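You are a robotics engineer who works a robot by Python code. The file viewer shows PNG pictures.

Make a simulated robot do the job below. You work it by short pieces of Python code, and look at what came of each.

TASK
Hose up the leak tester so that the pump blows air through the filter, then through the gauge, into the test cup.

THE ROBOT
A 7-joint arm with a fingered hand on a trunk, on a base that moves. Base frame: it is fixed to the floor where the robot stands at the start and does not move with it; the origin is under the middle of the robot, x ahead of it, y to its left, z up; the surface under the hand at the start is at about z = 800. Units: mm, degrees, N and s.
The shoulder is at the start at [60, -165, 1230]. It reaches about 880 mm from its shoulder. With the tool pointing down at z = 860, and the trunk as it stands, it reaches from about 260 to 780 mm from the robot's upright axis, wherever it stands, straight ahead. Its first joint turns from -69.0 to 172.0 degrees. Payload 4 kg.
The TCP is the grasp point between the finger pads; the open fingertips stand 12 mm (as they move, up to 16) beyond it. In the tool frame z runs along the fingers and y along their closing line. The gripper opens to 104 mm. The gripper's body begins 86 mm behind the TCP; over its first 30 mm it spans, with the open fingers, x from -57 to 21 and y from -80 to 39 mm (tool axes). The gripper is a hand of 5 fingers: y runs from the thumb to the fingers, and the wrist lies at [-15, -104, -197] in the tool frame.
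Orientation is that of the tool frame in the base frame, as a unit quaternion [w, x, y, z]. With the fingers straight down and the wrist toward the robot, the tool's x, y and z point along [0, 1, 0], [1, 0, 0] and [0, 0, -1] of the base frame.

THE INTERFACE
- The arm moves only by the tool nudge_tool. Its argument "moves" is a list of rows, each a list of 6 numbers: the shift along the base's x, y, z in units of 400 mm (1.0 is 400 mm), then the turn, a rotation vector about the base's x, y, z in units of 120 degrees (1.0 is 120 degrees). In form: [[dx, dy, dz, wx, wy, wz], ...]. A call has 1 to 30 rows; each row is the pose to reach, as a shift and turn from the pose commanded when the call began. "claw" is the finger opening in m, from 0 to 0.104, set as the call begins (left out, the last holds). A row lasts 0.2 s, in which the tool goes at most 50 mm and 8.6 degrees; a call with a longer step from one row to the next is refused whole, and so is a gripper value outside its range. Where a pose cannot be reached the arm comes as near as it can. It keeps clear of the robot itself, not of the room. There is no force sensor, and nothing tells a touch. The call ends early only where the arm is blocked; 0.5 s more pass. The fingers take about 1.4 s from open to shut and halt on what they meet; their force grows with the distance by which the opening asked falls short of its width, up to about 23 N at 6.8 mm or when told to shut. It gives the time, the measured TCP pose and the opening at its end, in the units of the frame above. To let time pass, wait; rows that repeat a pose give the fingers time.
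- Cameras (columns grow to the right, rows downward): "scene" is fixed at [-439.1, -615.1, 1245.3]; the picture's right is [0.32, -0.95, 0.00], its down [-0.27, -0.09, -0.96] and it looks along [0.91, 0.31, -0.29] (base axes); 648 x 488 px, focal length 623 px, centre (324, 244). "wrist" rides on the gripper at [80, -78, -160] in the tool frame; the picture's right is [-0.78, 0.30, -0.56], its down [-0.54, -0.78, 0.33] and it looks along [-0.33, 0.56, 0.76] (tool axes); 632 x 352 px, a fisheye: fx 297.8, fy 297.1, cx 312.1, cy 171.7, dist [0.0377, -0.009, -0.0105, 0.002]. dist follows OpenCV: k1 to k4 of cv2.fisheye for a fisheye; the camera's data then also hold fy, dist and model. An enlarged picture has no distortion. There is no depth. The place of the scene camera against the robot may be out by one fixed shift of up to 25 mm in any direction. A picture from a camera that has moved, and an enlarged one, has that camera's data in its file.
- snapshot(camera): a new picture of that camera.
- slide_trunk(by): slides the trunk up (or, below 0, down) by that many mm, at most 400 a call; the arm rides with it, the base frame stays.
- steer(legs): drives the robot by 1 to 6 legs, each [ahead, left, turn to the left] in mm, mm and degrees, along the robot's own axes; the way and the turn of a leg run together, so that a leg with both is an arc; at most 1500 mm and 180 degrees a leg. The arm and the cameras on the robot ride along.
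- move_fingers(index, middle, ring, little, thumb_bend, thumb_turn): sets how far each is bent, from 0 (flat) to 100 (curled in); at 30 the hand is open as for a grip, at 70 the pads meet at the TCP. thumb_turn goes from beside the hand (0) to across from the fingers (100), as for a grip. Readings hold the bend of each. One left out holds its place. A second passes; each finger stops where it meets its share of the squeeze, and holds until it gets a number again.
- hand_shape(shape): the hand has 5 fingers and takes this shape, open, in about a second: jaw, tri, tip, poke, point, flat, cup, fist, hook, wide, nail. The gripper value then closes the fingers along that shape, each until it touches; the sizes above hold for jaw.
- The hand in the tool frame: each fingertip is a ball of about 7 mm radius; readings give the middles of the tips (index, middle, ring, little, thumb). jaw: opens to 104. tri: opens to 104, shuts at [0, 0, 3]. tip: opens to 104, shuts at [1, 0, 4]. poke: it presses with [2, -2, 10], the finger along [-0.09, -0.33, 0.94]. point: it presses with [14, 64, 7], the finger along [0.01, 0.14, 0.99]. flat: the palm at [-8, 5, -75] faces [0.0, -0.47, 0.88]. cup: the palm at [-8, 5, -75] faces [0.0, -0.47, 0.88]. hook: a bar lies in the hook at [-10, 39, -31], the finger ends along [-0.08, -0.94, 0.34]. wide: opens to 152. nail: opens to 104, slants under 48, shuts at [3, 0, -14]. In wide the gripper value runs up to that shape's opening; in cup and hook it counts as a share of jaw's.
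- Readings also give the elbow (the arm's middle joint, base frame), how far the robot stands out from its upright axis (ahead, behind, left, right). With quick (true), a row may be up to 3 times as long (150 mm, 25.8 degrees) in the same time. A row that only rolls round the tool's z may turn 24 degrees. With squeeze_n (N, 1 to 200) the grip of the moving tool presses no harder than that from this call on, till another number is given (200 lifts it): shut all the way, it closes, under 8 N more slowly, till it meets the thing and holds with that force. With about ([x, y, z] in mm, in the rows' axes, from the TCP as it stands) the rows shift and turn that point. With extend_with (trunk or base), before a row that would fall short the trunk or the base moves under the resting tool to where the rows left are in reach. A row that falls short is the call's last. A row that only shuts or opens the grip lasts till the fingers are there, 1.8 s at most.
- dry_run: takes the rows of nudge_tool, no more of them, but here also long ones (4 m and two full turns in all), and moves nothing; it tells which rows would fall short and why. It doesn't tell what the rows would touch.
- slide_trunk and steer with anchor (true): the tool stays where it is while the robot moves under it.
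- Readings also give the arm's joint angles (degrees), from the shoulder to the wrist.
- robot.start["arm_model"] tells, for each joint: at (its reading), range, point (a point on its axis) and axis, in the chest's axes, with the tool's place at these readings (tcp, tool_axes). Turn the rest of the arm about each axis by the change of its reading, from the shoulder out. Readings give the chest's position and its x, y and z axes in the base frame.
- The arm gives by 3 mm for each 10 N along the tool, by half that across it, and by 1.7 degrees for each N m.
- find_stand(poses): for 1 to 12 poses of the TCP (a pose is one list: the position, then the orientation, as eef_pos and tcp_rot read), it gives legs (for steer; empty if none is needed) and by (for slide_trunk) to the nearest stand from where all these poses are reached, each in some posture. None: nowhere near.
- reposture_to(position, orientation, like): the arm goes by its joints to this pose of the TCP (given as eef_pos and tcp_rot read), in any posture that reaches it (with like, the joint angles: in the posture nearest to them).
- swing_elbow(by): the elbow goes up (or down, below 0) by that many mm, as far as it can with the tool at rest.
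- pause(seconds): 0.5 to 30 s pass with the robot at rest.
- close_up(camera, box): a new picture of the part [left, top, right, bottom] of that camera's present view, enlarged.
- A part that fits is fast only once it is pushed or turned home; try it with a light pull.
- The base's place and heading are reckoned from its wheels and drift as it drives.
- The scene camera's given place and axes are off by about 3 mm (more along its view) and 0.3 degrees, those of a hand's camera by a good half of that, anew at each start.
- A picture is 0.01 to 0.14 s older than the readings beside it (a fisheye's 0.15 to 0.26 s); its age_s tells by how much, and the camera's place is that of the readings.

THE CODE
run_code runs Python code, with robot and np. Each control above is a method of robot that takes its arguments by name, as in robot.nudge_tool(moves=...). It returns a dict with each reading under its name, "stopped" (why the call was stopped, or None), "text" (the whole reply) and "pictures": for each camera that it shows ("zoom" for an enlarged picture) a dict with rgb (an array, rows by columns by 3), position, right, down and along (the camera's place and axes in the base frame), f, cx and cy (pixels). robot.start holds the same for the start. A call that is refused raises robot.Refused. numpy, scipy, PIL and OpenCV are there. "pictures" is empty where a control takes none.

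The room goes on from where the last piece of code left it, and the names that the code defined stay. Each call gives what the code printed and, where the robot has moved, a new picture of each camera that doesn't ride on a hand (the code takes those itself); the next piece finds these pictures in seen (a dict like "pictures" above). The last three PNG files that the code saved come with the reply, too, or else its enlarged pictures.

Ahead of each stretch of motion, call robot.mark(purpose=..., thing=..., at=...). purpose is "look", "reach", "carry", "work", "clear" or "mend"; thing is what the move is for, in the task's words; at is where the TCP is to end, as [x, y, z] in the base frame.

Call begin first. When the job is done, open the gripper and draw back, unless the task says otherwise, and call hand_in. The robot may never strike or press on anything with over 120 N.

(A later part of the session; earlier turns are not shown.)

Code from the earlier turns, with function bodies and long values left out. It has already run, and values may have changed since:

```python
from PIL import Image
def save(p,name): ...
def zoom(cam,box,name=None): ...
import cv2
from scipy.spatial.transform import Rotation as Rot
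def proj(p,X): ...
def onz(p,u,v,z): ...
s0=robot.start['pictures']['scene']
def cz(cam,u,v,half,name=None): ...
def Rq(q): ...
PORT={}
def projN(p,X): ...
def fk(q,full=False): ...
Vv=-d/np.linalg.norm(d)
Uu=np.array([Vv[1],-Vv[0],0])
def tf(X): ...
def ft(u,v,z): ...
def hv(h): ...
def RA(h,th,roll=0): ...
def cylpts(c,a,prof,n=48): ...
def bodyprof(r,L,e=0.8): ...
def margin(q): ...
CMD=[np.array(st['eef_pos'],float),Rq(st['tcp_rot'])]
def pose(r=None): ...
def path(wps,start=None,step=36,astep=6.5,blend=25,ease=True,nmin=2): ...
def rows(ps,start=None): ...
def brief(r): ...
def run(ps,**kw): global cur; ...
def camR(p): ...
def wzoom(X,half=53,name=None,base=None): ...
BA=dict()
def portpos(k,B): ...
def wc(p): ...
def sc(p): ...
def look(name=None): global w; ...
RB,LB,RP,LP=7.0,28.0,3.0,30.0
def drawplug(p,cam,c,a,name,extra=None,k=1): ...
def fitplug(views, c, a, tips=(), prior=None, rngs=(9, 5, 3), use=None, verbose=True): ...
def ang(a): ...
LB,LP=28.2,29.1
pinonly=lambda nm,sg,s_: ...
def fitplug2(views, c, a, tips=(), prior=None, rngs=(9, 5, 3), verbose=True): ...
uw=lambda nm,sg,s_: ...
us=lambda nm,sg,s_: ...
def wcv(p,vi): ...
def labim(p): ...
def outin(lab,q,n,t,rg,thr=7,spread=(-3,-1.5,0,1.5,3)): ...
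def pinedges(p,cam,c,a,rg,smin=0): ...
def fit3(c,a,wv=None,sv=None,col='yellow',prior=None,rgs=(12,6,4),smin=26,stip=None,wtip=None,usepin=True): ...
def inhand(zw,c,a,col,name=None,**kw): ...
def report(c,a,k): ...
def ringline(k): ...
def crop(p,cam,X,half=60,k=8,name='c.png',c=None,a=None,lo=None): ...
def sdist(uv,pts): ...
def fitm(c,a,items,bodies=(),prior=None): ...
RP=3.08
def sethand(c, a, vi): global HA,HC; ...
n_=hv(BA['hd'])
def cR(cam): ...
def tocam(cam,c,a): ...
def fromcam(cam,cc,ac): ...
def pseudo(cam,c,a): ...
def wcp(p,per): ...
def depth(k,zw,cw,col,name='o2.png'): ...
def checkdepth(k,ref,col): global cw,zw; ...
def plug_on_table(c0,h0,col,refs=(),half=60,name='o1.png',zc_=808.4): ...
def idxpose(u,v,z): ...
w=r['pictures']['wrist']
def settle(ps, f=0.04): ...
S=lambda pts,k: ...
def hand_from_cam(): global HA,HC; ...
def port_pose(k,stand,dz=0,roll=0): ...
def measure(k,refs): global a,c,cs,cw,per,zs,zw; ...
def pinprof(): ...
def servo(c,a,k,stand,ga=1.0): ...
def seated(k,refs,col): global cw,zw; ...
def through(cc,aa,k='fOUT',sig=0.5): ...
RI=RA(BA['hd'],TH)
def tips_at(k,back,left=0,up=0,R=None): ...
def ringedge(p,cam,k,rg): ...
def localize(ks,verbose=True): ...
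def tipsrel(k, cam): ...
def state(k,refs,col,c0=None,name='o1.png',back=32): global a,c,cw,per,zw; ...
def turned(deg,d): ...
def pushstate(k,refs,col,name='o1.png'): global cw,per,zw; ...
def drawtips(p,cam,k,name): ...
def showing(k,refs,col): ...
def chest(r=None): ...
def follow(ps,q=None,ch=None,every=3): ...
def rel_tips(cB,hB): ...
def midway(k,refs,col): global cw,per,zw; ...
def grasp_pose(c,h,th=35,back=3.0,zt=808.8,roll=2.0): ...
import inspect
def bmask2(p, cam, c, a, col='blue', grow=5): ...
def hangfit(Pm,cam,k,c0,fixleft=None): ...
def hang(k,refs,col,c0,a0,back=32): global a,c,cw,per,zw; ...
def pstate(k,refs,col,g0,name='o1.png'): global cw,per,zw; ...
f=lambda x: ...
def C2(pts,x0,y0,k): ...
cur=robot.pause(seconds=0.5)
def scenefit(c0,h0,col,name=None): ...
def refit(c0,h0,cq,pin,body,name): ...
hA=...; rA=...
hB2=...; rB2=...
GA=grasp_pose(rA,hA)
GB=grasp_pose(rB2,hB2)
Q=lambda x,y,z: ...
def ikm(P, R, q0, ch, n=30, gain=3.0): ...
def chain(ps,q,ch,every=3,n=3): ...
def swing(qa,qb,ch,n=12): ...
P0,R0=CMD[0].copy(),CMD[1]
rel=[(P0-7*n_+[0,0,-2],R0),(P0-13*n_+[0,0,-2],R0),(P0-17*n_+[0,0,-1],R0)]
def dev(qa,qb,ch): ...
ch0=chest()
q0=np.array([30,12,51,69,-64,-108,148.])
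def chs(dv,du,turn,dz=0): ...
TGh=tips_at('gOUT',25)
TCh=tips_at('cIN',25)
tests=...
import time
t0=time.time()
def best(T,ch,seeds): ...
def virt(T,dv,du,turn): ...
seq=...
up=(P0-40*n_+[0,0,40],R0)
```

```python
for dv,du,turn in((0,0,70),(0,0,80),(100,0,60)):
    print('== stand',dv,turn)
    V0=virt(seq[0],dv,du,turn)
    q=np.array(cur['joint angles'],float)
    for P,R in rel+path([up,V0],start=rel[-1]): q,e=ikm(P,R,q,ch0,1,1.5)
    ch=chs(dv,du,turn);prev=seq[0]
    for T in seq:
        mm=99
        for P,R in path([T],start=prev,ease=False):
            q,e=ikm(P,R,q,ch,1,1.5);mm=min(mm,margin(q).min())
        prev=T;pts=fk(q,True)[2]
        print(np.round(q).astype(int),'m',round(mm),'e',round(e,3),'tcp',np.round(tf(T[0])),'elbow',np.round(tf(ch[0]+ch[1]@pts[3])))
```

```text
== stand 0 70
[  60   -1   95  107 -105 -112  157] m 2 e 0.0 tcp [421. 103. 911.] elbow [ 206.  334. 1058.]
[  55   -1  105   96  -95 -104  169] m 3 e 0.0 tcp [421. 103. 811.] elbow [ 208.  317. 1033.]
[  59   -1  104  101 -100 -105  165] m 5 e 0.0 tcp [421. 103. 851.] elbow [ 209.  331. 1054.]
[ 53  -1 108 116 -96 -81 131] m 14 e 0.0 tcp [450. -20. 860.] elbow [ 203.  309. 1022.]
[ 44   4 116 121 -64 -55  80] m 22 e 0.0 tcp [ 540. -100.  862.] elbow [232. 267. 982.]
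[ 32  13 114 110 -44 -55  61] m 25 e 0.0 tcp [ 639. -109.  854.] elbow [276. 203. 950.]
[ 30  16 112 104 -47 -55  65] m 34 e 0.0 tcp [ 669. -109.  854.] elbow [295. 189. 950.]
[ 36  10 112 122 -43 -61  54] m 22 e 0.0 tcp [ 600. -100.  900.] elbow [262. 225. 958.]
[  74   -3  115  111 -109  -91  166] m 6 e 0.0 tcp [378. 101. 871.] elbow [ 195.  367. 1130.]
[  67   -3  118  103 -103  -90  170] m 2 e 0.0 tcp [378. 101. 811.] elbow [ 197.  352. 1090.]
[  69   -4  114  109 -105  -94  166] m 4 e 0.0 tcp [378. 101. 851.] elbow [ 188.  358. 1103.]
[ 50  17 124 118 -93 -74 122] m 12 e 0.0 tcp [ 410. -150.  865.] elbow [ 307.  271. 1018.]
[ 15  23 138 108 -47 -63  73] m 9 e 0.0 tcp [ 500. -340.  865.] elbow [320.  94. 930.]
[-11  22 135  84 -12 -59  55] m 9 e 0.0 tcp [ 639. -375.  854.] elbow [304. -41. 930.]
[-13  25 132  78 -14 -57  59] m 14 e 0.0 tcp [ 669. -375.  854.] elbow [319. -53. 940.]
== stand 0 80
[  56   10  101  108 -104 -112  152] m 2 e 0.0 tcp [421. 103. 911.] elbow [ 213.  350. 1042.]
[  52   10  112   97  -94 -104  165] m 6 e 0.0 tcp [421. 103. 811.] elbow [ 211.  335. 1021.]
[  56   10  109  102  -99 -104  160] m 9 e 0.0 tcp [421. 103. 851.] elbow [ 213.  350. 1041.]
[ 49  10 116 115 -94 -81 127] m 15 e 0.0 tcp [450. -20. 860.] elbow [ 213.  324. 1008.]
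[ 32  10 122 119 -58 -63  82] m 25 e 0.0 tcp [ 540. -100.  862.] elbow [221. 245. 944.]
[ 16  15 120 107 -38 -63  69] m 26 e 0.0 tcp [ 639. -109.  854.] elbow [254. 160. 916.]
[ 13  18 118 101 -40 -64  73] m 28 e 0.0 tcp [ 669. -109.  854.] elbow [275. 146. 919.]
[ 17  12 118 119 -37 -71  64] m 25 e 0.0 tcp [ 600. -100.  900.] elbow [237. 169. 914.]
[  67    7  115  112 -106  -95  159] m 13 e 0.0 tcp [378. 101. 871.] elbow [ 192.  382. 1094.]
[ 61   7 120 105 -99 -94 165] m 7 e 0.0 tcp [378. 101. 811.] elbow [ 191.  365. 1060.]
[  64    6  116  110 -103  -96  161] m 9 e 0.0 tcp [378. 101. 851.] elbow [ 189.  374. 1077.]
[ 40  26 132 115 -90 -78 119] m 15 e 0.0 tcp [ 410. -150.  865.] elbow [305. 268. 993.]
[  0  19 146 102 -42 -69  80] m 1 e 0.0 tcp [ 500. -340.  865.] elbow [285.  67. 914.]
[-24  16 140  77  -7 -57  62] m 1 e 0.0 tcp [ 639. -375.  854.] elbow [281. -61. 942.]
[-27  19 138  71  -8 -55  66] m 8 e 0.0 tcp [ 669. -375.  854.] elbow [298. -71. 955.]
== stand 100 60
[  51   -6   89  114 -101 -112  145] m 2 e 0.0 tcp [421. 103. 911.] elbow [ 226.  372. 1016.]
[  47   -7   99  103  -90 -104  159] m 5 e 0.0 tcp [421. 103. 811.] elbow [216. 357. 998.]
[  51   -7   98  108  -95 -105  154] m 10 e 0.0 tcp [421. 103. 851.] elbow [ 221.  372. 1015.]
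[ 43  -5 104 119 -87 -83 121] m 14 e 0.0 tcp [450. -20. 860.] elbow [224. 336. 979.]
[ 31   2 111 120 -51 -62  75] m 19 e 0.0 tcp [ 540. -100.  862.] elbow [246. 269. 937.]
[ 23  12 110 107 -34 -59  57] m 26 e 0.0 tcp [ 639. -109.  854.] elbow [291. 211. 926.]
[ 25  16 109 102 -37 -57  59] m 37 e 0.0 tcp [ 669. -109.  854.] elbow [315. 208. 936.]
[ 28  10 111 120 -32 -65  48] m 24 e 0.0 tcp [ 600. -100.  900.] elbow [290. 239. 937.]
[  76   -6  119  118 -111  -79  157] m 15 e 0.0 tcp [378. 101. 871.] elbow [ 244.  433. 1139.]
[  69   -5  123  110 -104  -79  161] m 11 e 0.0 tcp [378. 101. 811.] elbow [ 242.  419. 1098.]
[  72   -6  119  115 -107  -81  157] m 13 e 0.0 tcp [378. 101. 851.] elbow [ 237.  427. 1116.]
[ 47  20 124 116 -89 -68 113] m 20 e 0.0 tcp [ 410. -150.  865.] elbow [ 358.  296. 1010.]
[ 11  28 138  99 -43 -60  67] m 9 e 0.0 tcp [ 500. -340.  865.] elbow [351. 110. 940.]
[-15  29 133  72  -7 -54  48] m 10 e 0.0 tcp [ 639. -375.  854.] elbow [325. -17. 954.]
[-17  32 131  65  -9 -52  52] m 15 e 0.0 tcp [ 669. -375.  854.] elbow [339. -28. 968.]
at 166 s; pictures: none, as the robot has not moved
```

```python
for dv,du,turn in((200,0,45),(190,0,55),(220,20,50)):
    print('== stand',dv,du,turn)
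    V0=virt(seq[0],dv,du,turn)
    q=np.array(cur['joint angles'],float)
    for P,R in rel+path([up,V0],start=rel[-1]): q,e=ikm(P,R,q,ch0,1,1.5)
    ch=chs(dv,du,turn);prev=seq[0]
    for T in seq:
        mm=99
        for P,R in path([T],start=prev,ease=False):
            q,e=ikm(P,R,q,ch,1,1.5);mm=min(mm,margin(q).min())
        prev=T;pts=fk(q,True)[2]
        print(np.round(q).astype(int),'m',round(mm),'e',round(e,3),'tcp',np.round(tf(T[0])),'elbow',np.round(tf(ch[0]+ch[1]@pts[3])))
print(BA)
```

```text
== stand 200 0 45
[  43  -12   80  116  -97 -112  137] m 2 e 0.0 tcp [421. 103. 911.] elbow [244. 393. 986.]
[  40  -14   89  105  -86 -104  152] m 5 e 0.0 tcp [421. 103. 811.] elbow [227. 383. 974.]
[  43  -13   88  110  -92 -105  146] m 9 e 0.0 tcp [421. 103. 851.] elbow [235. 397. 988.]
[ 35  -9  94 118 -80 -83 115] m 10 e 0.0 tcp [450. -20. 860.] elbow [242. 351. 953.]
[ 24   0 101 117 -43 -65  72] m 15 e 0.0 tcp [ 540. -100.  862.] elbow [257. 272. 919.]
[ 19  11  99 103 -27 -61  56] m 26 e 0.0 tcp [ 639. -109.  854.] elbow [298. 215. 918.]
[ 22  15  98  97 -31 -58  56] m 36 e 0.0 tcp [ 669. -109.  854.] elbow [324. 216. 930.]
[ 24   9 102 115 -26 -67  46] m 29 e 0.0 tcp [ 600. -100.  900.] elbow [302. 243. 926.]
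[  72  -14  115  120 -108  -76  148] m 9 e 0.0 tcp [378. 101. 871.] elbow [ 274.  472. 1118.]
[  68  -12  121  112 -105  -72  153] m 10 e 0.0 tcp [378. 101. 811.] elbow [ 280.  460. 1094.]
[  73  -12  119  118 -109  -72  150] m 11 e 0.0 tcp [378. 101. 851.] elbow [ 285.  470. 1123.]
[ 54  21 121 111 -92 -57 108] m 15 e 0.0 tcp [ 410. -150.  865.] elbow [ 414.  312. 1039.]
[ 21  37 132  89 -46 -51  57] m 15 e 0.0 tcp [ 500. -340.  865.] elbow [398. 130. 979.]
[ -7  43 131  57 -10 -47  36] m 16 e 0.0 tcp [ 639. -375.  854.] elbow [360.  10. 994.]
[ -9  46 129  49 -13 -44  42] m 17 e 0.0 tcp [ 669. -375.  854.] elbow [ 369.   -2. 1011.]
== stand 190 0 55
[  41   -3   88  118  -96 -112  135] m 2 e 0.0 tcp [421. 103. 911.] elbow [252. 401. 977.]
[  39   -6   97  106  -85 -104  149] m 6 e 0.0 tcp [421. 103. 811.] elbow [232. 394. 966.]
[  43   -5   96  111  -90 -105  144] m 10 e 0.0 tcp [421. 103. 851.] elbow [242. 407. 980.]
[ 33  -1 103 118 -77 -84 113] m 15 e 0.0 tcp [450. -20. 860.] elbow [249. 356. 945.]
[ 20   6 111 116 -40 -66  71] m 22 e 0.0 tcp [ 540. -100.  862.] elbow [261. 272. 913.]
[ 12  15 109 101 -24 -62  57] m 31 e 0.0 tcp [ 639. -109.  854.] elbow [296. 211. 913.]
[ 13  19 108  96 -27 -60  59] m 38 e 0.0 tcp [ 669. -109.  854.] elbow [317. 206. 922.]
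[ 16  13 111 114 -22 -70  49] m 30 e 0.0 tcp [ 600. -100.  900.] elbow [294. 231. 915.]
[  69   -3  117  121 -106  -76  144] m 20 e 0.0 tcp [378. 101. 871.] elbow [ 282.  483. 1101.]
[  64   -2  123  113 -101  -73  149] m 21 e 0.0 tcp [378. 101. 811.] elbow [ 282.  471. 1075.]
[  69   -2  121  119 -105  -73  146] m 21 e 0.0 tcp [378. 101. 851.] elbow [ 289.  482. 1103.]
[ 40  26 127 110 -85 -66 106] m 20 e 0.0 tcp [ 410. -150.  865.] elbow [392. 306. 997.]
[  3  34 141  86 -41 -57  65] m 6 e 0.0 tcp [ 500. -340.  865.] elbow [363. 117. 955.]
[-25  37 138  51  -3 -46  43] m 7 e 0.0 tcp [ 639. -375.  854.] elbow [ 337.   -3. 1000.]
[-29  41 136  43  -5 -42  49] m 10 e 0.0 tcp [ 669. -375.  854.] elbow [ 351.  -15. 1021.]
== stand 220 20 50
[  38   -8   85  122  -94 -112  132] m 2 e 0.0 tcp [421. 103. 911.] elbow [260. 407. 967.]
[  36  -11   94  110  -83 -104  147] m 6 e 0.0 tcp [421. 103. 811.] elbow [237. 402. 958.]
[  40  -10   93  115  -88 -105  141] m 10 e 0.0 tcp [421. 103. 851.] elbow [248. 415. 970.]
[ 30  -5 101 121 -73 -84 111] m 14 e 0.0 tcp [450. -20. 860.] elbow [255. 359. 935.]
[ 16   2 108 118 -36 -68  71] m 18 e 0.0 tcp [ 540. -100.  862.] elbow [262. 270. 904.]
[ 10  12 106 103 -20 -63  56] m 28 e 0.0 tcp [ 639. -109.  854.] elbow [300. 212. 907.]
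[ 13  17 105  98 -23 -61  56] m 37 e 0.0 tcp [ 669. -109.  854.] elbow [328. 215. 918.]
[ 15  12 109 116 -19 -71  47] m 28 e 0.0 tcp [ 600. -100.  900.] elbow [306. 237. 911.]
[  70   -7  119  125 -104  -72  141] m 16 e 0.0 tcp [378. 101. 871.] elbow [ 306.  498. 1105.]
[  66   -5  125  117 -100  -68  147] m 17 e 0.0 tcp [378. 101. 811.] elbow [ 308.  486. 1082.]
[  71   -5  123  122 -104  -68  143] m 18 e 0.0 tcp [378. 101. 851.] elbow [ 317.  496. 1110.]
[ 43  25 127 111 -84 -61 102] m 20 e 0.0 tcp [ 410. -150.  865.] elbow [ 423.  314. 1004.]
[  5  35 140  85 -39 -55  60] m 7 e 0.0 tcp [ 500. -340.  865.] elbow [384. 124. 959.]
[-23  39 136  51  -1 -46  39] m 8 e 0.0 tcp [ 639. -375.  854.] elbow [ 352.    6. 1002.]
[-26  43 135  43  -3 -42  44] m 11 e 0.0 tcp [ 669. -375.  854.] elbow [ 364.   -6. 1021.]
{'he': array([ 2.45, -2.01,  0.63,  0.09,  0.05, -0.08]), 'sc': array([-3.93, -0.09, -5.72,  0.09,  0.16, -0.28]), 'u': np.float64(695.1521036958676), 'v': np.float64(-299.6979710518669), 'z': np.float64(851.531938674188), 'hd': np.float64(-15.223508387124395), 'r': np.float64(8.990547213152078), 'pitch': np.float64(148.2088837550379), 'per': array([[-0.22,  0.48,  0.13,  0.07,  0.04,  0.05],
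       [ 0.52, -0.06, -0.74, -0.  ,  0.02, -0.07],
       [-0.  ,  0.  ,  0.  ,  0.  , -0.  , -0.  ],
       [ 0.26, -0.01,  1.05, -0.02, -0.09,  0.05],
       [-0.55, -0.58, -0.63,  0.01,  0.08, -0.07],
       [-0.34,  0.16, -0.32,  0.04,  0.05, -0.04],
       [-0.03,  0.35, -0.01,  0.  ,  0.03,  0.06],
       [ 0.37, -0.35,  0.32, -0.05, -0.02,  0.02]])}
at 166 s; pictures: none, as the robot has not moved
```

```python
ST=(180,-5,50)
Hv=(GB[0]+[0,0,90]-8*n_,Rot.from_euler('z',8,degrees=True)*GB[1]);V0=virt(Hv,*ST);print(tf(V0[0]))
P0,R0=CMD[0].copy(),CMD[1]
rel=[(P0-7*n_+[0,0,-2],R0),(P0-13*n_+[0,0,-2],R0),(P0-17*n_+[0,0,-1],R0)]
ps=path([(P0-36*n_+[0,0,30],R0),V0],start=rel[-1],step=40,astep=7.5);print(len(ps))
t=robot.dry_run(moves=rows(rel+ps))['text'].split('\n')[0];print(t)
t2=robot.dry_run(moves=rows([rel[-1],ps[2],V0]+[virt(T,*ST) for T in seq[1:]]))['text'].split('\n')[0];print(t2)
follow(rel+ps)
assert t.startswith('every') and t2.startswith('every')
robot.mark(purpose='clear',thing='blue hose plug at filter IN',at=[float(x) for x in ps[3][0]])
run(rel,claw=0.028,squeeze_n=200)
if not cur['stopped']:
    robot.mark(purpose='reach',thing='far plug of the red hose',at=[float(x) for x in GB[0]])
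    run(ps)
u,v=proj(sc(s0),(PORT['fIN']+PORT['fOUT'])/2-14*n_);zs=cz('scene',u,v,54);drawplug(zs,sc(zs),PORT['fIN']-LB/2*n_,n_,'o1.png',k=1.3)
look('w.png');print(cur['stands out'])
```

```text
[ 210.09 -369.41  901.48]
20
every row is in reach
every row is in reach
0 [ 22.  29.  39.  66. -14. -56.  76.] e 0.0 elbow [ 264. -282.  967.] wrist [ 536. -447. 1008.]
3 [ 19.  28.  41.  71. -12. -58.  74.] e 0.0 elbow [ 252. -283.  960.] wrist [ 520. -447. 1017.]
6 [ 16.  20.  43.  89. -26. -73.  85.] e 0.0 elbow [ 228. -242.  931.] wrist [ 487. -395. 1041.]
9 [ 16.  10.  43.  99. -45. -88. 100.] e 0.0 elbow [ 218. -188.  915.] wrist [ 470. -338. 1044.]
12 [  17.    3.   44.  105.  -60. -101.  112.] e 0.0 elbow [ 215. -147.  911.] wrist [ 459. -305. 1047.]
15 [  18.   -2.   48.  109.  -70. -113.  122.] e 0.0 elbow [ 215. -118.  912.] wrist [ 443. -295. 1051.]
18 [  26.   -9.   60.  113.  -83. -115.  128.] e 0.0 elbow [239. -68. 931.] wrist [ 414. -306. 1054.]
21 [  34.  -12.   75.  119.  -91. -115.  134.] e 0.0 elbow [269. -43. 955.] wrist [ 370. -329. 1058.]
22 [  34.  -12.   76.  119.  -91. -115.  134.] e 0.0 elbow [272. -42. 957.] wrist [ 365. -332. 1058.]
t 167.7 stopped None | uvz [ 648.2  -550.56  856.1 ] err [-2.88  1.41  0.19] rot err [ 0.07  0.24 -0.19] gap 28.6
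  q [18.1, 28.5, 40.1, 71.4, -11.6, -58.5, 75.7] elbow [ 245.36 -281.78  956.3 ] tips [0.4, 20.7, 4.3] [0.4, -22.0, 3.3] trunk [-725.0, 185.0] base [-1.8, 0.3, -0.1]
t 172.8 stopped None | uvz [ 208.47 -368.47  900.6 ] err [-1.62  0.94 -0.88] rot err [ 0.35 -0.02 -0.  ] gap 28.6
  q [33.8, -12.4, 76.4, 120.3, -91.1, -115.2, 133.3] elbow [274.38 -40.87 956.7 ] tips [0.4, 20.7, 4.3] [0.4, -22.0, 3.3] trunk [-725.0, 185.0] base [-1.8, 0.3, -0.1]
[325.0, 240.0, 240.0, 469.0]
at 173 s; pictures: scene, o1.png, w.png
```

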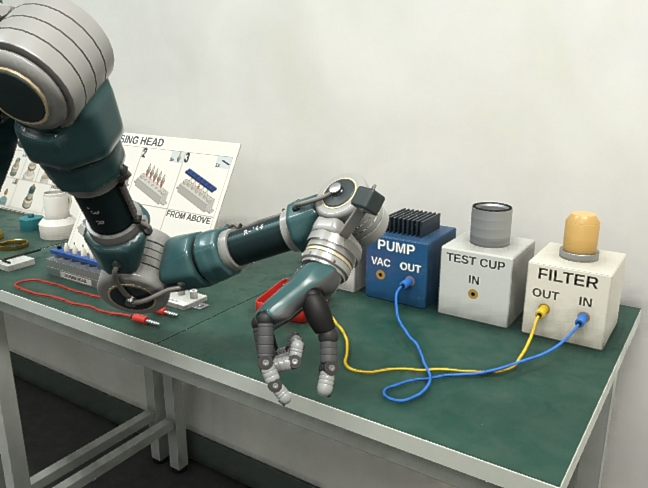

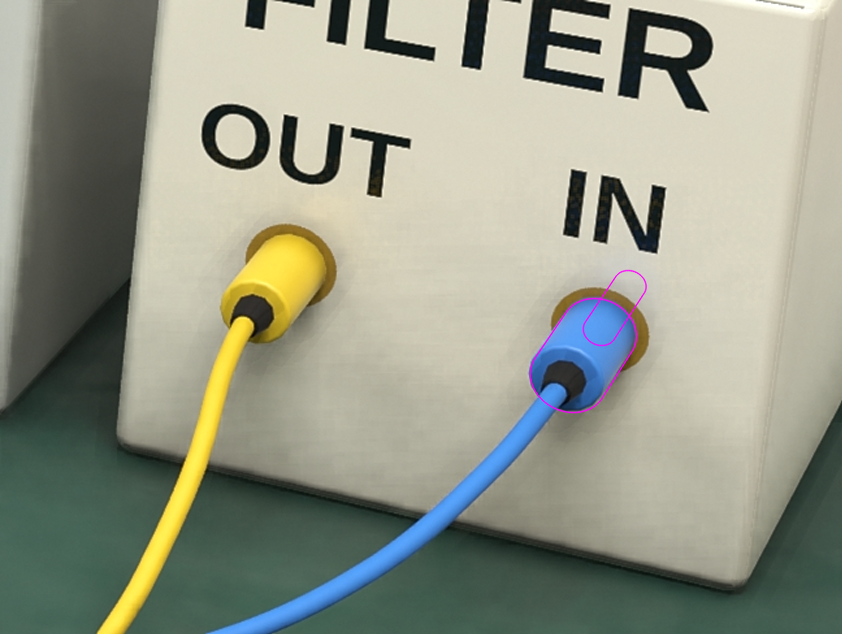

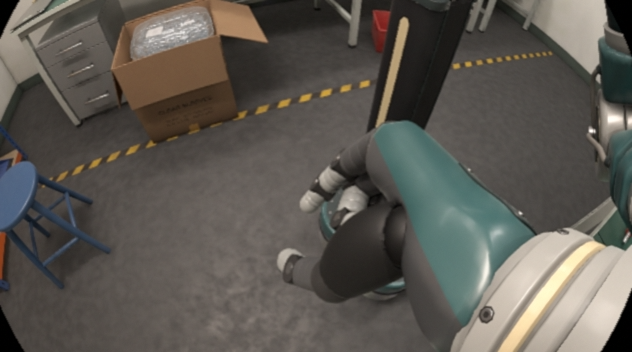

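```python
im=cv2.resize(w['rgb'],None,fx=2,fy=2,interpolation=cv2.INTER_CUBIC);t=np.linspace(0,2*np.pi,60)
for cen,col in((np.zeros(3),(0,255,255)),(180*Vv,(255,0,255))):
    for z in(0,200):
        X=cen+np.c_[245*np.cos(t),245*np.sin(t),0*t+z];uv=np.array([proj(w,x) for x in X])*2
        cv2.polylines(im,[uv.astype(np.int32)],True,col,1,cv2.LINE_AA)
Image.fromarray(im).save('o1.png')
p=robot.start['pictures']['wrist'];im=cv2.resize(p['rgb'],None,fx=2,fy=2,interpolation=cv2.INTER_CUBIC)
for cen,col in((np.zeros(3),(0,255,255)),(180*Vv,(255,0,255))):
    X=cen+np.c_[245*np.cos(t),245*np.sin(t),0*t];uv=np.array([proj(p,x) for x in X])*2
    cv2.polylines(im,[uv.astype(np.int32)],True,col,1,cv2.LINE_AA)
Image.fromarray(im).save('o2.png')
print(robot.find_stand(poses=[[float(x) for x in np.r_[T[0],np.roll(T[1].as_quat(),1)]] for T in (tips_at('cIN',25),(ft(400,500,850),RI))])['text'])
```

```text
legs: [[150.0, 225.0, 0.0]]
by: -300.0
at 173 s; pictures: scene, o1.png, o2.png
```

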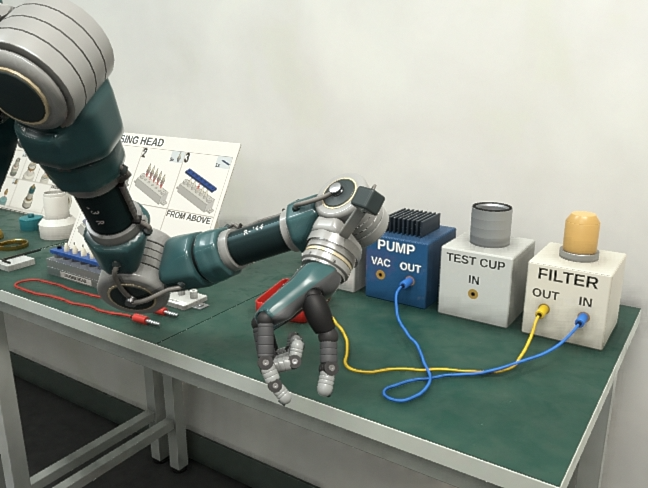

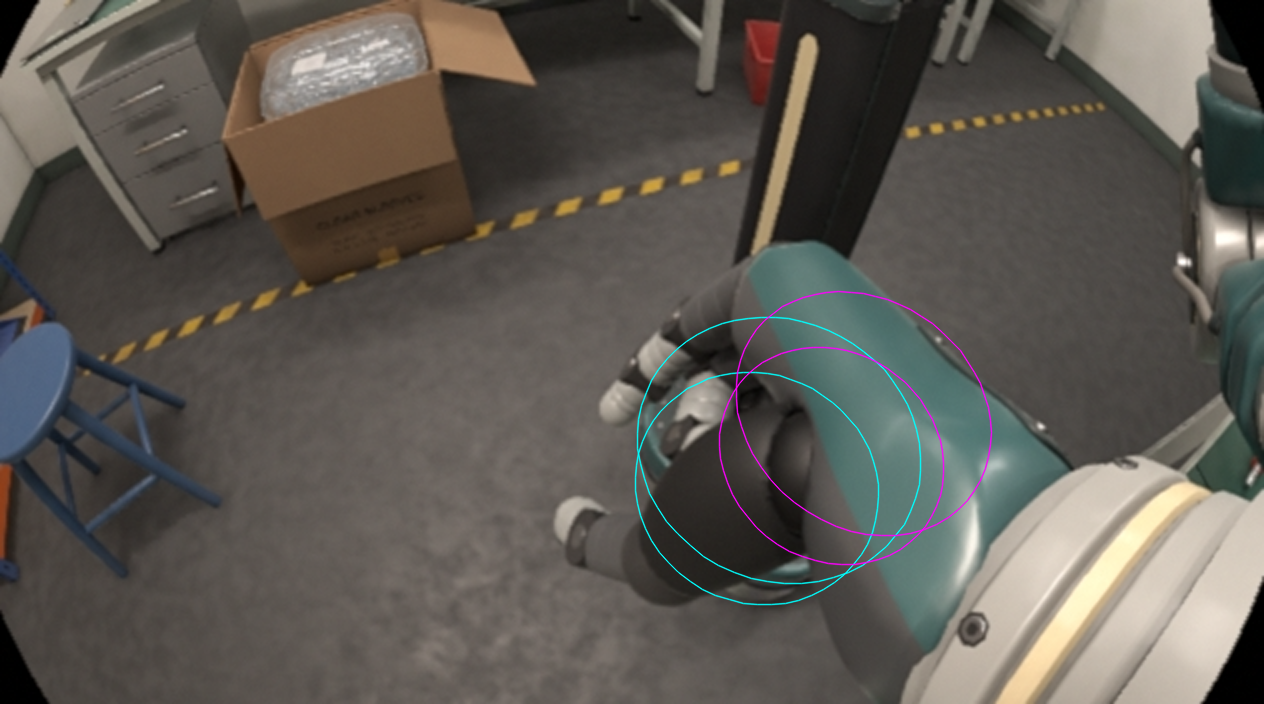

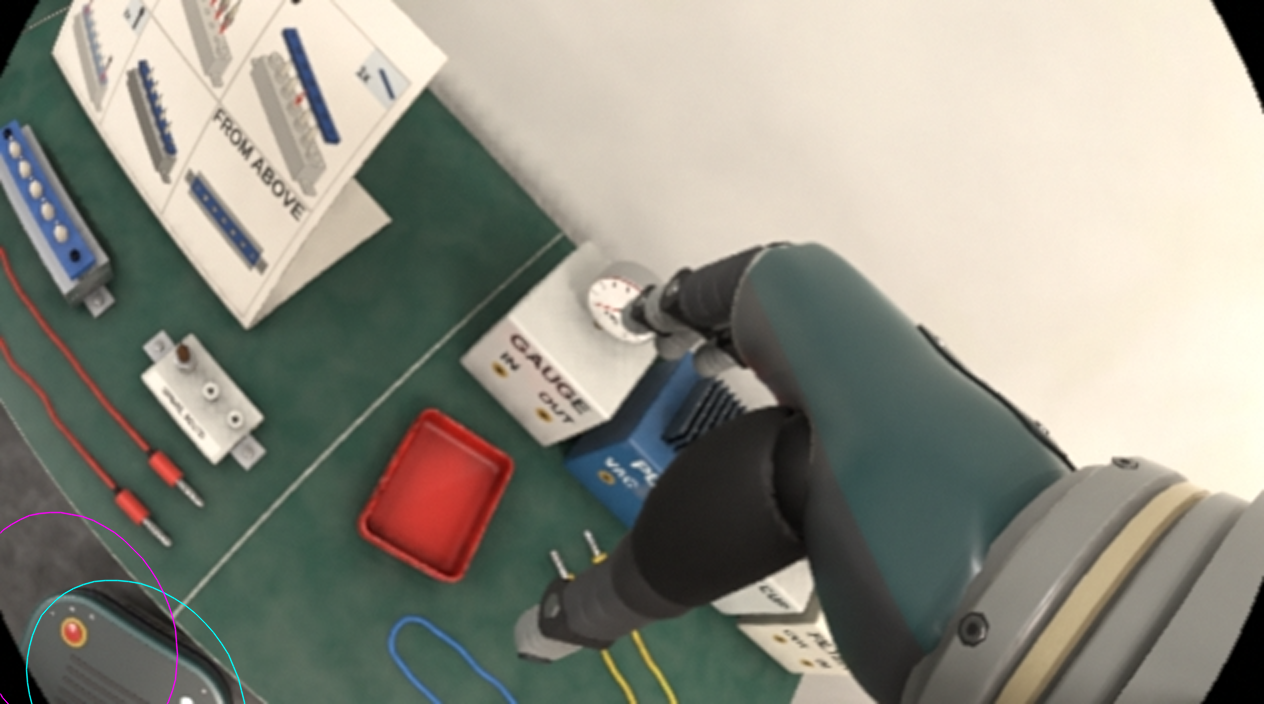

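```python
def baseT(r):
    x,y,h=r['robot x, y, heading'];return np.array([x,y,0.]),Rot.from_euler('z',h,degrees=True)
b0=baseT(cur);ch_before=chest();P_before=pose()
d=Rot.from_euler('z',-22.5,degrees=True).apply(-3*Uu+180*Vv)*1.033;print(d)
robot.mark(purpose='reach',thing='far plug of the red hose',at=[float(x) for x in GB[0]])
cur=robot.steer(legs=[[float(d[0]),float(d[1]),50.0]])
print(cur['text'])
b1=baseT(cur);Rr=b1[1]*b0[1].inv()
CMD[0]=b1[0]+Rr.apply(CMD[0]-b0[0]);CMD[1]=Rr*CMD[1]
brief(cur);print(tf(b1[0]),tf(Hv[0]))
cur=robot.pause(seconds=0.5);look('w.png')
```

```text
[111.21 149.05   0.  ]
t: 175.6
eef_pos: [417.0, -6.5, 900.0]
tcp_rot: [-0.208, -0.653, 0.695, -0.217]
finger_gap: 28.6
shape: tip
bend: [59.0, 93.0, 95.0, 96.0, 59.0, 100.0]
fingertips: [[0.4, 20.7, 4.3], [-8.2, -4.3, -47.1], [-25.2, -6.6, -54.8], [-36.7, -8.1, -61.6], [0.4, -22.0, 3.3]]
joint angles: [33.8, -12.2, 76.5, 120.2, -91.0, -115.2, 133.3]
elbow: [280.0, 301.9, 950.3]
trunk travel left (down, up): [-725.0, 185.0]
robot x, y, heading: [32.7, 179.1, 50.0]
stands out: [324.0, 240.0, 240.0, 470.0]
chest position: [37.0, 175.8, 1230.1]
chest axes: [[0.6393, 0.769, -0.001], [-0.769, 0.6393, 0.0026], [0.0026, -0.0008, 1.0]]
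t 175.6 stopped None | uvz [404.15 102.93 900.  ] err [ 0.31 -4.21 -1.48] rot err [0.06 0.28 0.06] gap 28.6
  q [33.8, -12.2, 76.5, 120.2, -91.0, -115.2, 133.3] elbow [191.17 364.69 950.3 ] tips [0.4, 20.7, 4.3] [0.4, -22.0, 3.3] trunk [-725.0, 185.0] base [32.7, 179.1, 50.0]
[-15.34 181.41   0.  ] [413.03 103.49 901.48]
at 176 s; pictures: scene, w.png
```

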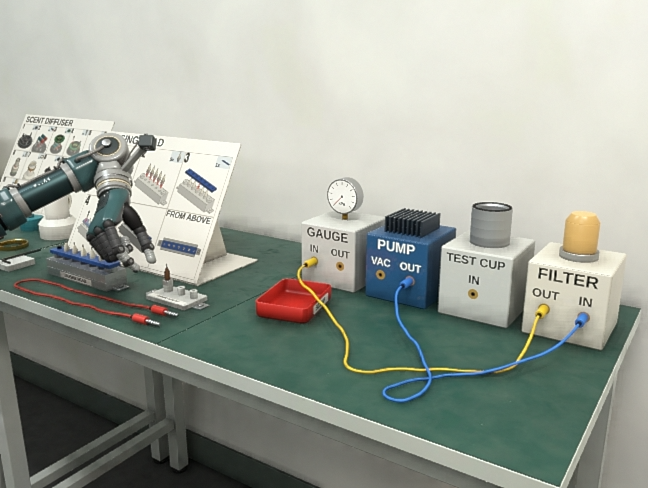

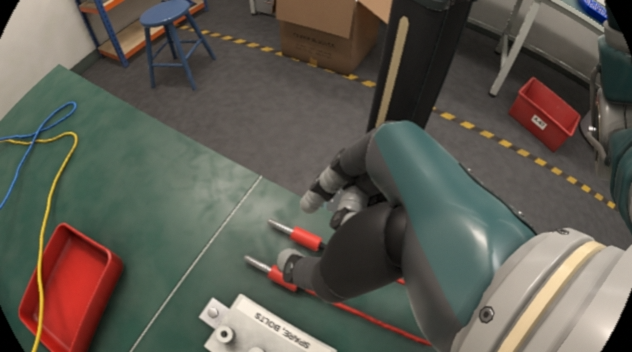

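```python
brief(cur)
p=wzoom((rA+rB2)/2+20*hv(hA),62,base=wc(w));cam=wc(p)
im=p['rgb'].copy();im=cv2.resize(im,None,fx=1.5,fy=1.5,interpolation=cv2.INTER_CUBIC)
for c_,h_ in((rA,hA),(rB2,hB2)):
    for prof in (bodyprof(RB,LB),[(LB/2,RP),(LB/2+LP-1.5,RP),(LB/2+LP,RP-1.5)]):
        uv=(projN(cam,cylpts(c_,hv(h_),prof))+0.5)*1.5-0.5;cv2.polylines(im,[cv2.convexHull((uv*16).astype(np.int32))],True,(255,0,255),1,cv2.LINE_AA,4)
Image.fromarray(im).save('o1.png');pR,camR_=p,cam
u,v=proj(sc(s0),pose()[0]+[0,0,-35]);zs=cz('scene',u+10,v,70);cs=sc(zs);im=cv2.resize(zs['rgb'],None,fx=1.5,fy=1.5,interpolation=cv2.INTER_CUBIC)
P,R=pose()
for i in(0,4):
    X=P+R.apply(cur['fingertips'][i]);uv=(proj(cs,X)+0.5)*1.5;r=7*cs['f']/((X-cs['position'])@cs['along'])*1.5;cv2.circle(im,(int(uv[0]),int(uv[1])),int(r),(255,0,255),1,cv2.LINE_AA)
Image.fromarray(im).save('o2.png')
```

```text
t 176.1 stopped None | uvz [403.97 103.61 900.8 ] err [ 0.12 -3.53 -0.68] rot err [0.06 0.28 0.06] gap 28.6
  q [33.8, -12.4, 76.4, 120.2, -91.0, -115.2, 133.4] elbow [191.63 360.67 954.6 ] tips [0.4, 20.7, 4.3] [0.4, -22.0, 3.3] trunk [-725.0, 185.0] base [32.8, 179.1, 50.0]
at 176 s; pictures: o1.png, o2.png
```

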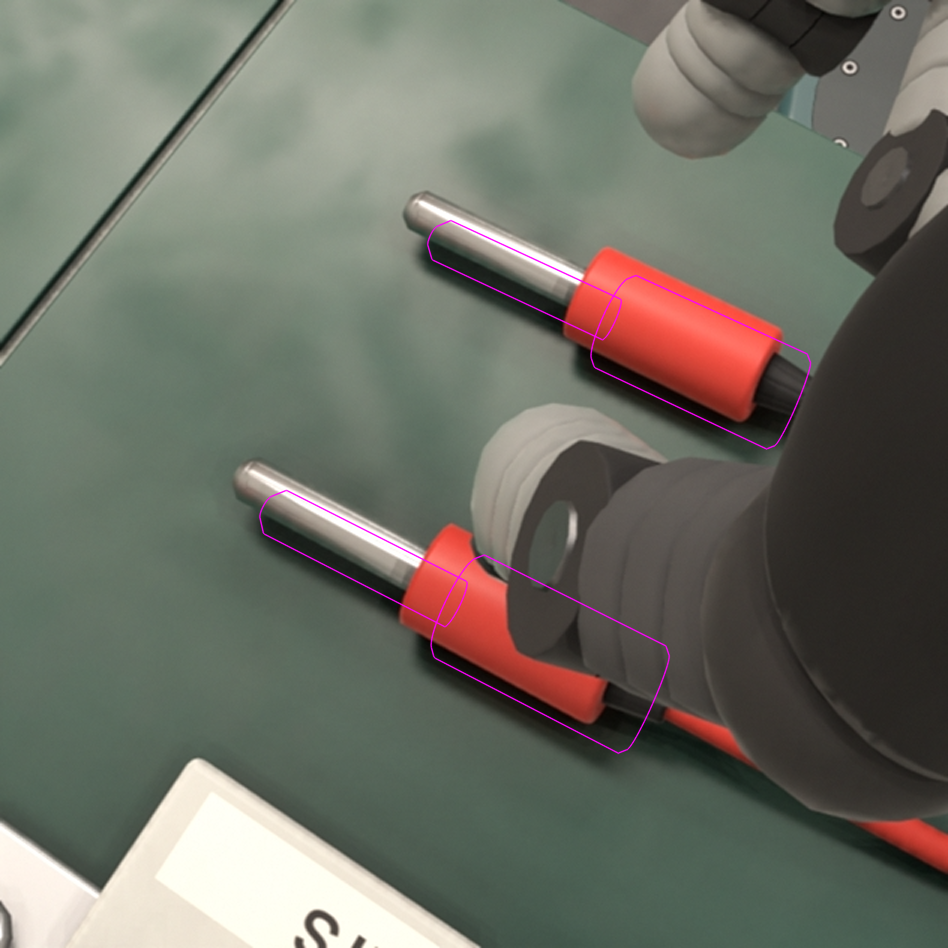

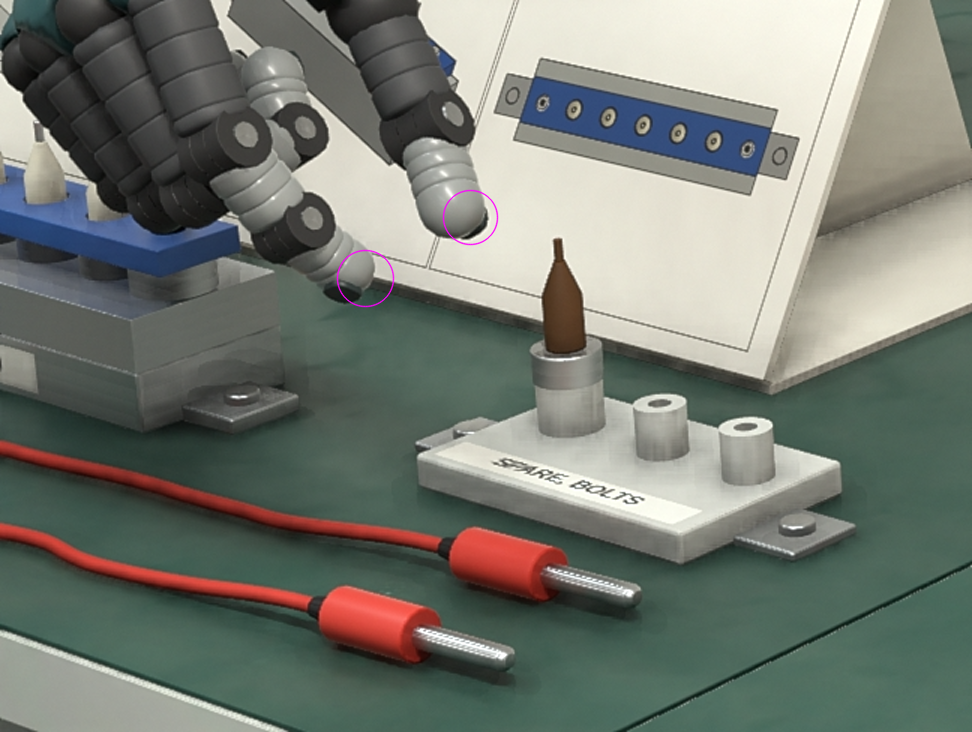

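```python
flat=lambda cc,aa:[(cc[2]-808.4)/0.05,aa[2]/0.002]
cA_,aA_=fitm(rA,hv(hA),[(camR_,'pin',np.array(S([(403,212),(432,193),(580,269),(415,233),(562,307)],1.5)),1.0),(camR_,'body',np.array(S([(620,251),(770,323),(575,341),(730,418),(583,279),(770,372)],1.5)),1.0)],prior=flat)
cB_,aB_=fitm(rB2,hv(hB2),[(camR_,'pin',np.array(S([(233,480),(262,461),(420,549),(245,502),(403,590)],1.5)),1.0),(camR_,'body',np.array(S([(462,529),(412,629),(580,719),(420,562)],1.5)),1.0)],prior=flat)
for c_,a_,r_,h_ in((cA_,aA_,rA,hA),(cB_,aB_,rB2,hB2)): print('true minus reckoned',tf(r_-c_),h_-np.degrees(np.arctan2(a_[1],a_[0])))
drawplug(pR,camR_,cB_,aB_,'o1.png',k=1.3)
# table seam and front edge seen by both cameras give the heading error
zsa=zoom('scene',[0,270,260,466]);csa=sc(zsa)
Image.fromarray(zsa['rgb']).resize((1296,976),Image.LANCZOS).save('o2.png')
Image.fromarray(w['rgb']).resize((1264,704),Image.LANCZOS).save('o3.png')
```

```text
res [ 1.6  0.8 -2.5 -0.5  1.2]
   res [ 1.2  0.5 -1.  -0.1 -1.6 -0.2]
   res [0.  0.2]
   res [ 1.2 -0.6 -3.8 -1.9  0.1]
   res [ 0.1 -1.1 -1.5 -0.8]
   res [-0.   0.1]
true minus reckoned [ 1.5   5.37 -0.  ] 0.7377642443856729
true minus reckoned [1.05 5.57 0.  ] 0.9350916260090827
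at 176 s; pictures: o1.png, o2.png, o3.png
```

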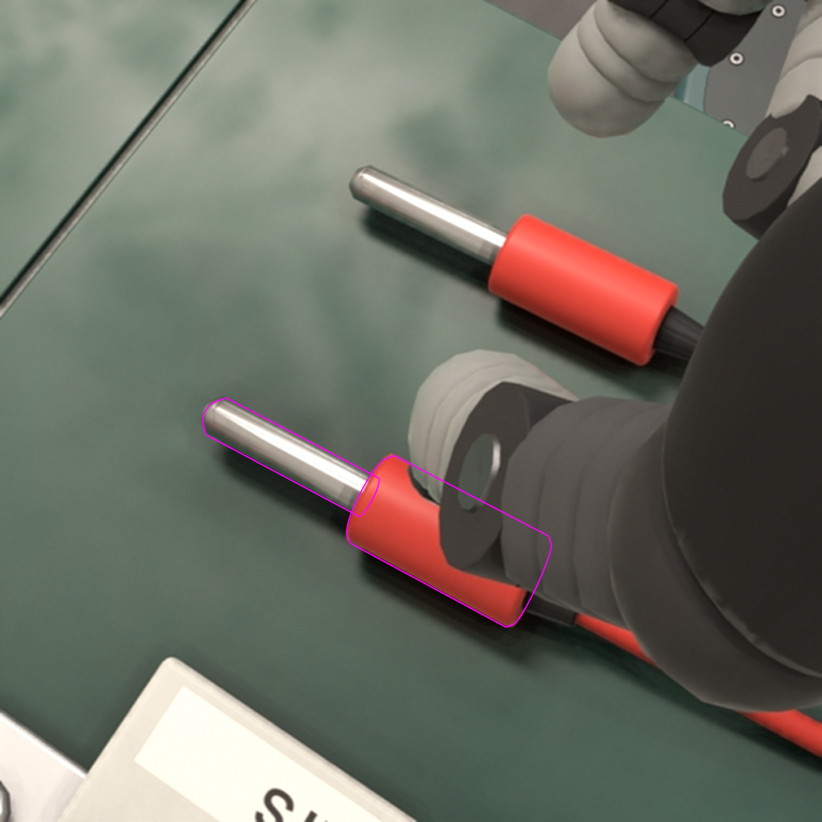

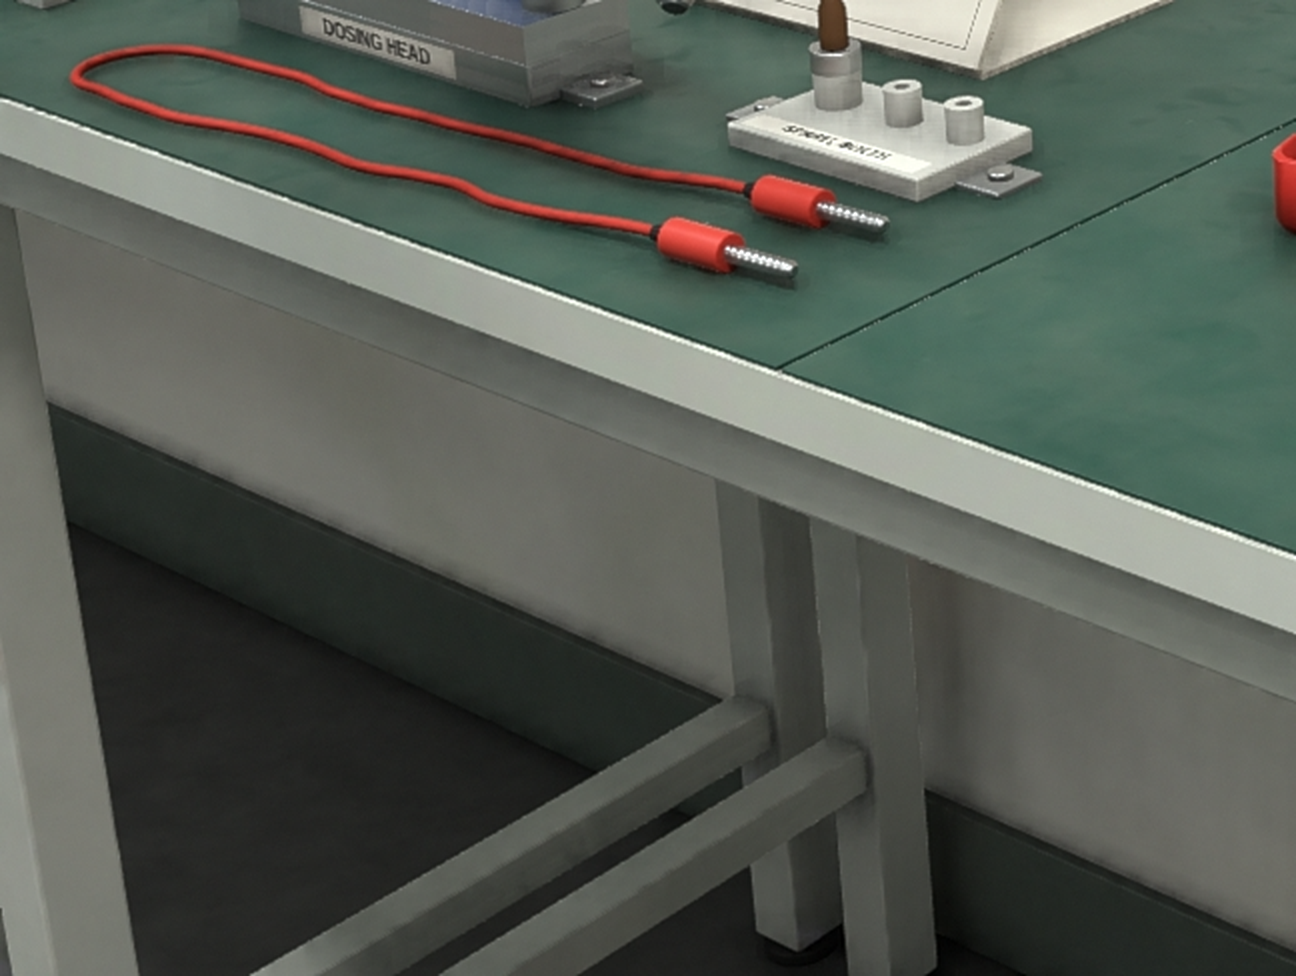

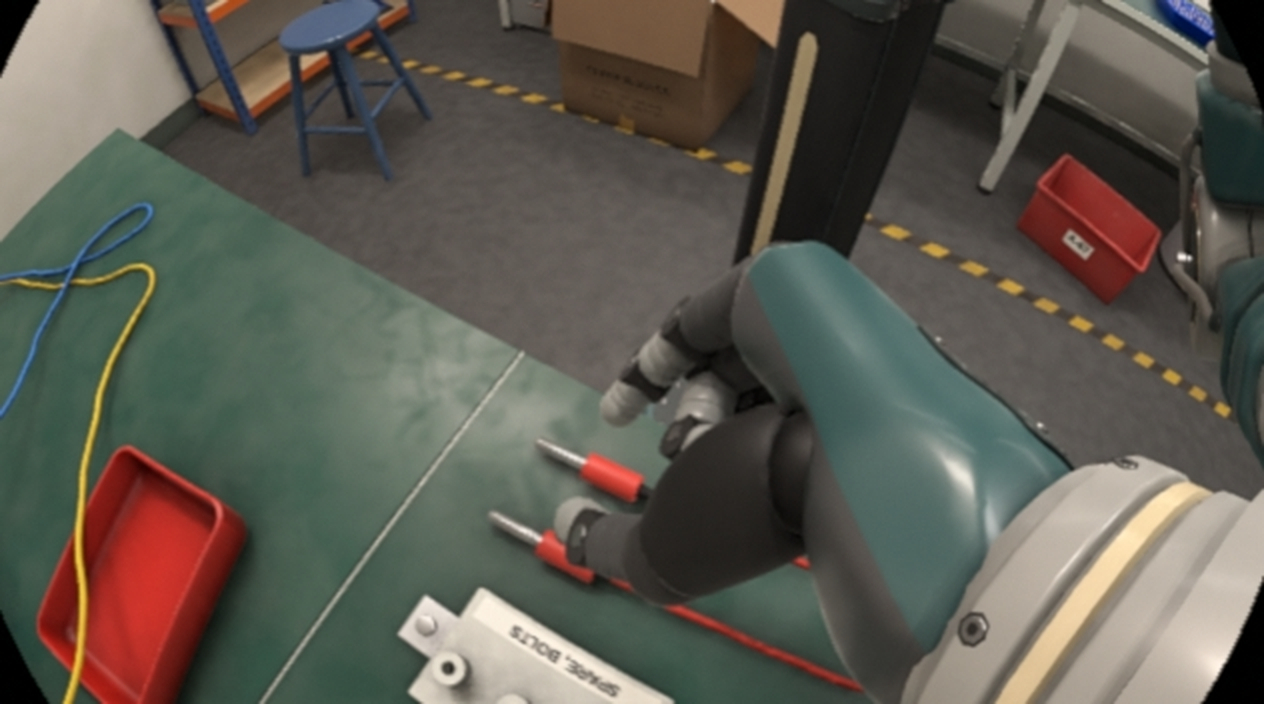

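```python
cam=wc(w);W2=lambda x,y:onz(cam,(x+0.5)/2-0.5,(y+0.5)/2-0.5,801.4)
e1,e2,e3=W2(120,129),W2(523,351),W2(263,702);print(tf(e1),tf(e2),tf(e3))
S2=lambda x,y:onz(csa,(x+0.5)/2-0.5,(y+0.5)/2-0.5,801.4)
g0,g1,g2,g3=S2(5,100),S2(778,369),S2(1290,548),S2(1290,122);print(tf(g0),tf(g1),tf(g2),tf(g3))
hd=lambda d:np.degrees(np.arctan2(d[1],d[0]))
print('edge',hd(g0-g2)-hd(e2-e1),'seam',hd(g3-g1)-hd(e3-e2))
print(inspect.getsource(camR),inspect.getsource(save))
```

```text
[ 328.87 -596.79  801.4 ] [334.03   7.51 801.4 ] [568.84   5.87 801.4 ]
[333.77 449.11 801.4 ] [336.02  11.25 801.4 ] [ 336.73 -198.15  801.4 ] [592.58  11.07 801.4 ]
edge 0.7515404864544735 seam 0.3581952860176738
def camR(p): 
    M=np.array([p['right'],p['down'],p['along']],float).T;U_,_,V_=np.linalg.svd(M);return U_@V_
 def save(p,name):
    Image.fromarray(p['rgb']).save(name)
at 176 s; pictures: none, as the robot has not moved
```

```python
DR=Rot.from_euler('z',0.6,degrees=True);cc_=(cA_+cB_)/2;DT=cc_+1.3*Uu+5.2*Vv-DR.apply(cc_)
def Dpic(p):
    q=dict(p);q['position']=DR.apply(np.array(p['position'],float))+DT
    for k_ in('right','down','along'): q[k_]=DR.apply(np.array(p[k_],float))
    return q
def pose(r=None):
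    r=r or cur;return DR.apply(np.array(r['eef_pos'],float))+DT,DR*Rq(r['tcp_rot'])
def chest(r=None):
    r=r or cur;return DR.apply(np.array(r['chest position']))+DT,DR.as_matrix()@np.array(r['chest axes']).T
def look(name=None):
    global w
    w=Dpic(robot.snapshot(camera='wrist')['pictures']['wrist'])
    if name: save(w,name)
    return w
def zoom(cam,box,name=None):
    z=robot.close_up(camera=cam,box=box)['pictures']['zoom']
    if cam=='wrist': z=Dpic(z)
    if name: save(z,name)
    return z
def rows(ps,start=None):
    P0_,R0_=start or CMD
    return [[float(a) for a in np.r_[DR.inv().apply(P-P0_)/400,DR.inv().apply(np.degrees((R*R0_.inv()).as_rotvec()))/120]] for P,R in ps]
P,R=pose();CMD[0]=P-ft(-1.7,-0.65,-0.8);CMD[1]=DR*CMD[1];brief(cur)
rB=DR.apply(cB_)+DT;hB=hd(aB_)+0.6;rA1=DR.apply(cA_)+DT;hA1=hd(aA_)+0.6;print(tf(rB),hB,tf(rA1),hA1)
GB=grasp_pose(rB,hB);hov=(GB[0]-ft(-1.7,-0.65,-0.3)+[0,0,25],GB[1])
ps=path([(hov[0]+[0,0,22],hov[1]),hov],step=24,blend=12)
follow(ps+[GB],every=2);t=robot.dry_run(moves=rows(ps+[GB]))['text'].split('\n')[0];print(t)
assert t.startswith('every')
run(ps)
cur=robot.pause(seconds=0.5);look('w.png')
p=wzoom(rB+12*hv(hB),60,base=wc(w));cam=wc(p);drawplug(p,cam,rB,hv(hB),'o1.png',k=1.3);rel_tips(rB,hB)
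u,v=proj(sc(s0),rB+[0,0,35]);zs=cz('scene',u,v,60,'o2.png')
```

```text
t 176.1 stopped None | uvz [405.14 108.86 900.8 ] err [-1.7  -0.65 -0.8 ] rot err [0.06 0.28 0.06] gap 28.6
  q [33.8, -12.4, 76.4, 120.2, -91.0, -115.2, 133.4] elbow [191.63 360.67 954.6 ] tips [0.4, 20.7, 4.3] [0.4, -22.0, 3.3] trunk [-725.0, 185.0] base [32.8, 179.1, 50.0]
[422.22  98.14 808.4 ] -101.52009535684834 [378.26  95.53 808.4 ] -101.52536512957965
0 [  35.  -11.   77.  118.  -91. -115.  136.] e 0.0 elbow [198. 366. 955.] wrist [ 481.  251. 1052.]
2 [  36.   -7.   83.  109.  -87. -115.  145.] e 0.0 elbow [221. 362. 957.] wrist [ 510.  237. 1017.]
4 [  35.   -7.   85.  106.  -84. -114.  149.] e 0.0 elbow [220. 358. 954.] wrist [514. 236. 993.]
5 [  34.   -8.   87.  103.  -81. -112.  153.] e 0.0 elbow [215. 354. 950.] wrist [512. 235. 968.]
every row is in reach
t 177.6 stopped None | uvz [419.91 105.14 835.3 ] err [-3.08  1.14 -1.48] rot err [0.16 0.45 0.26] gap 28.6
  q [39.3, -8.3, 89.0, 106.8, -87.4, -109.1, 148.5] elbow [220.96 374.02 968.3 ] tips [0.4, 20.7, 4.3] [0.4, -22.0, 3.3] trunk [-725.0, 185.0] base [32.8, 179.3, 50.0]
tip rel plug along,right,up [-4.3 22.6 23.3]
tip rel plug along,right,up [ -5.1 -20.1  25.2]
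at 178 s; pictures: scene, w.png, o1.png, o2.png
```

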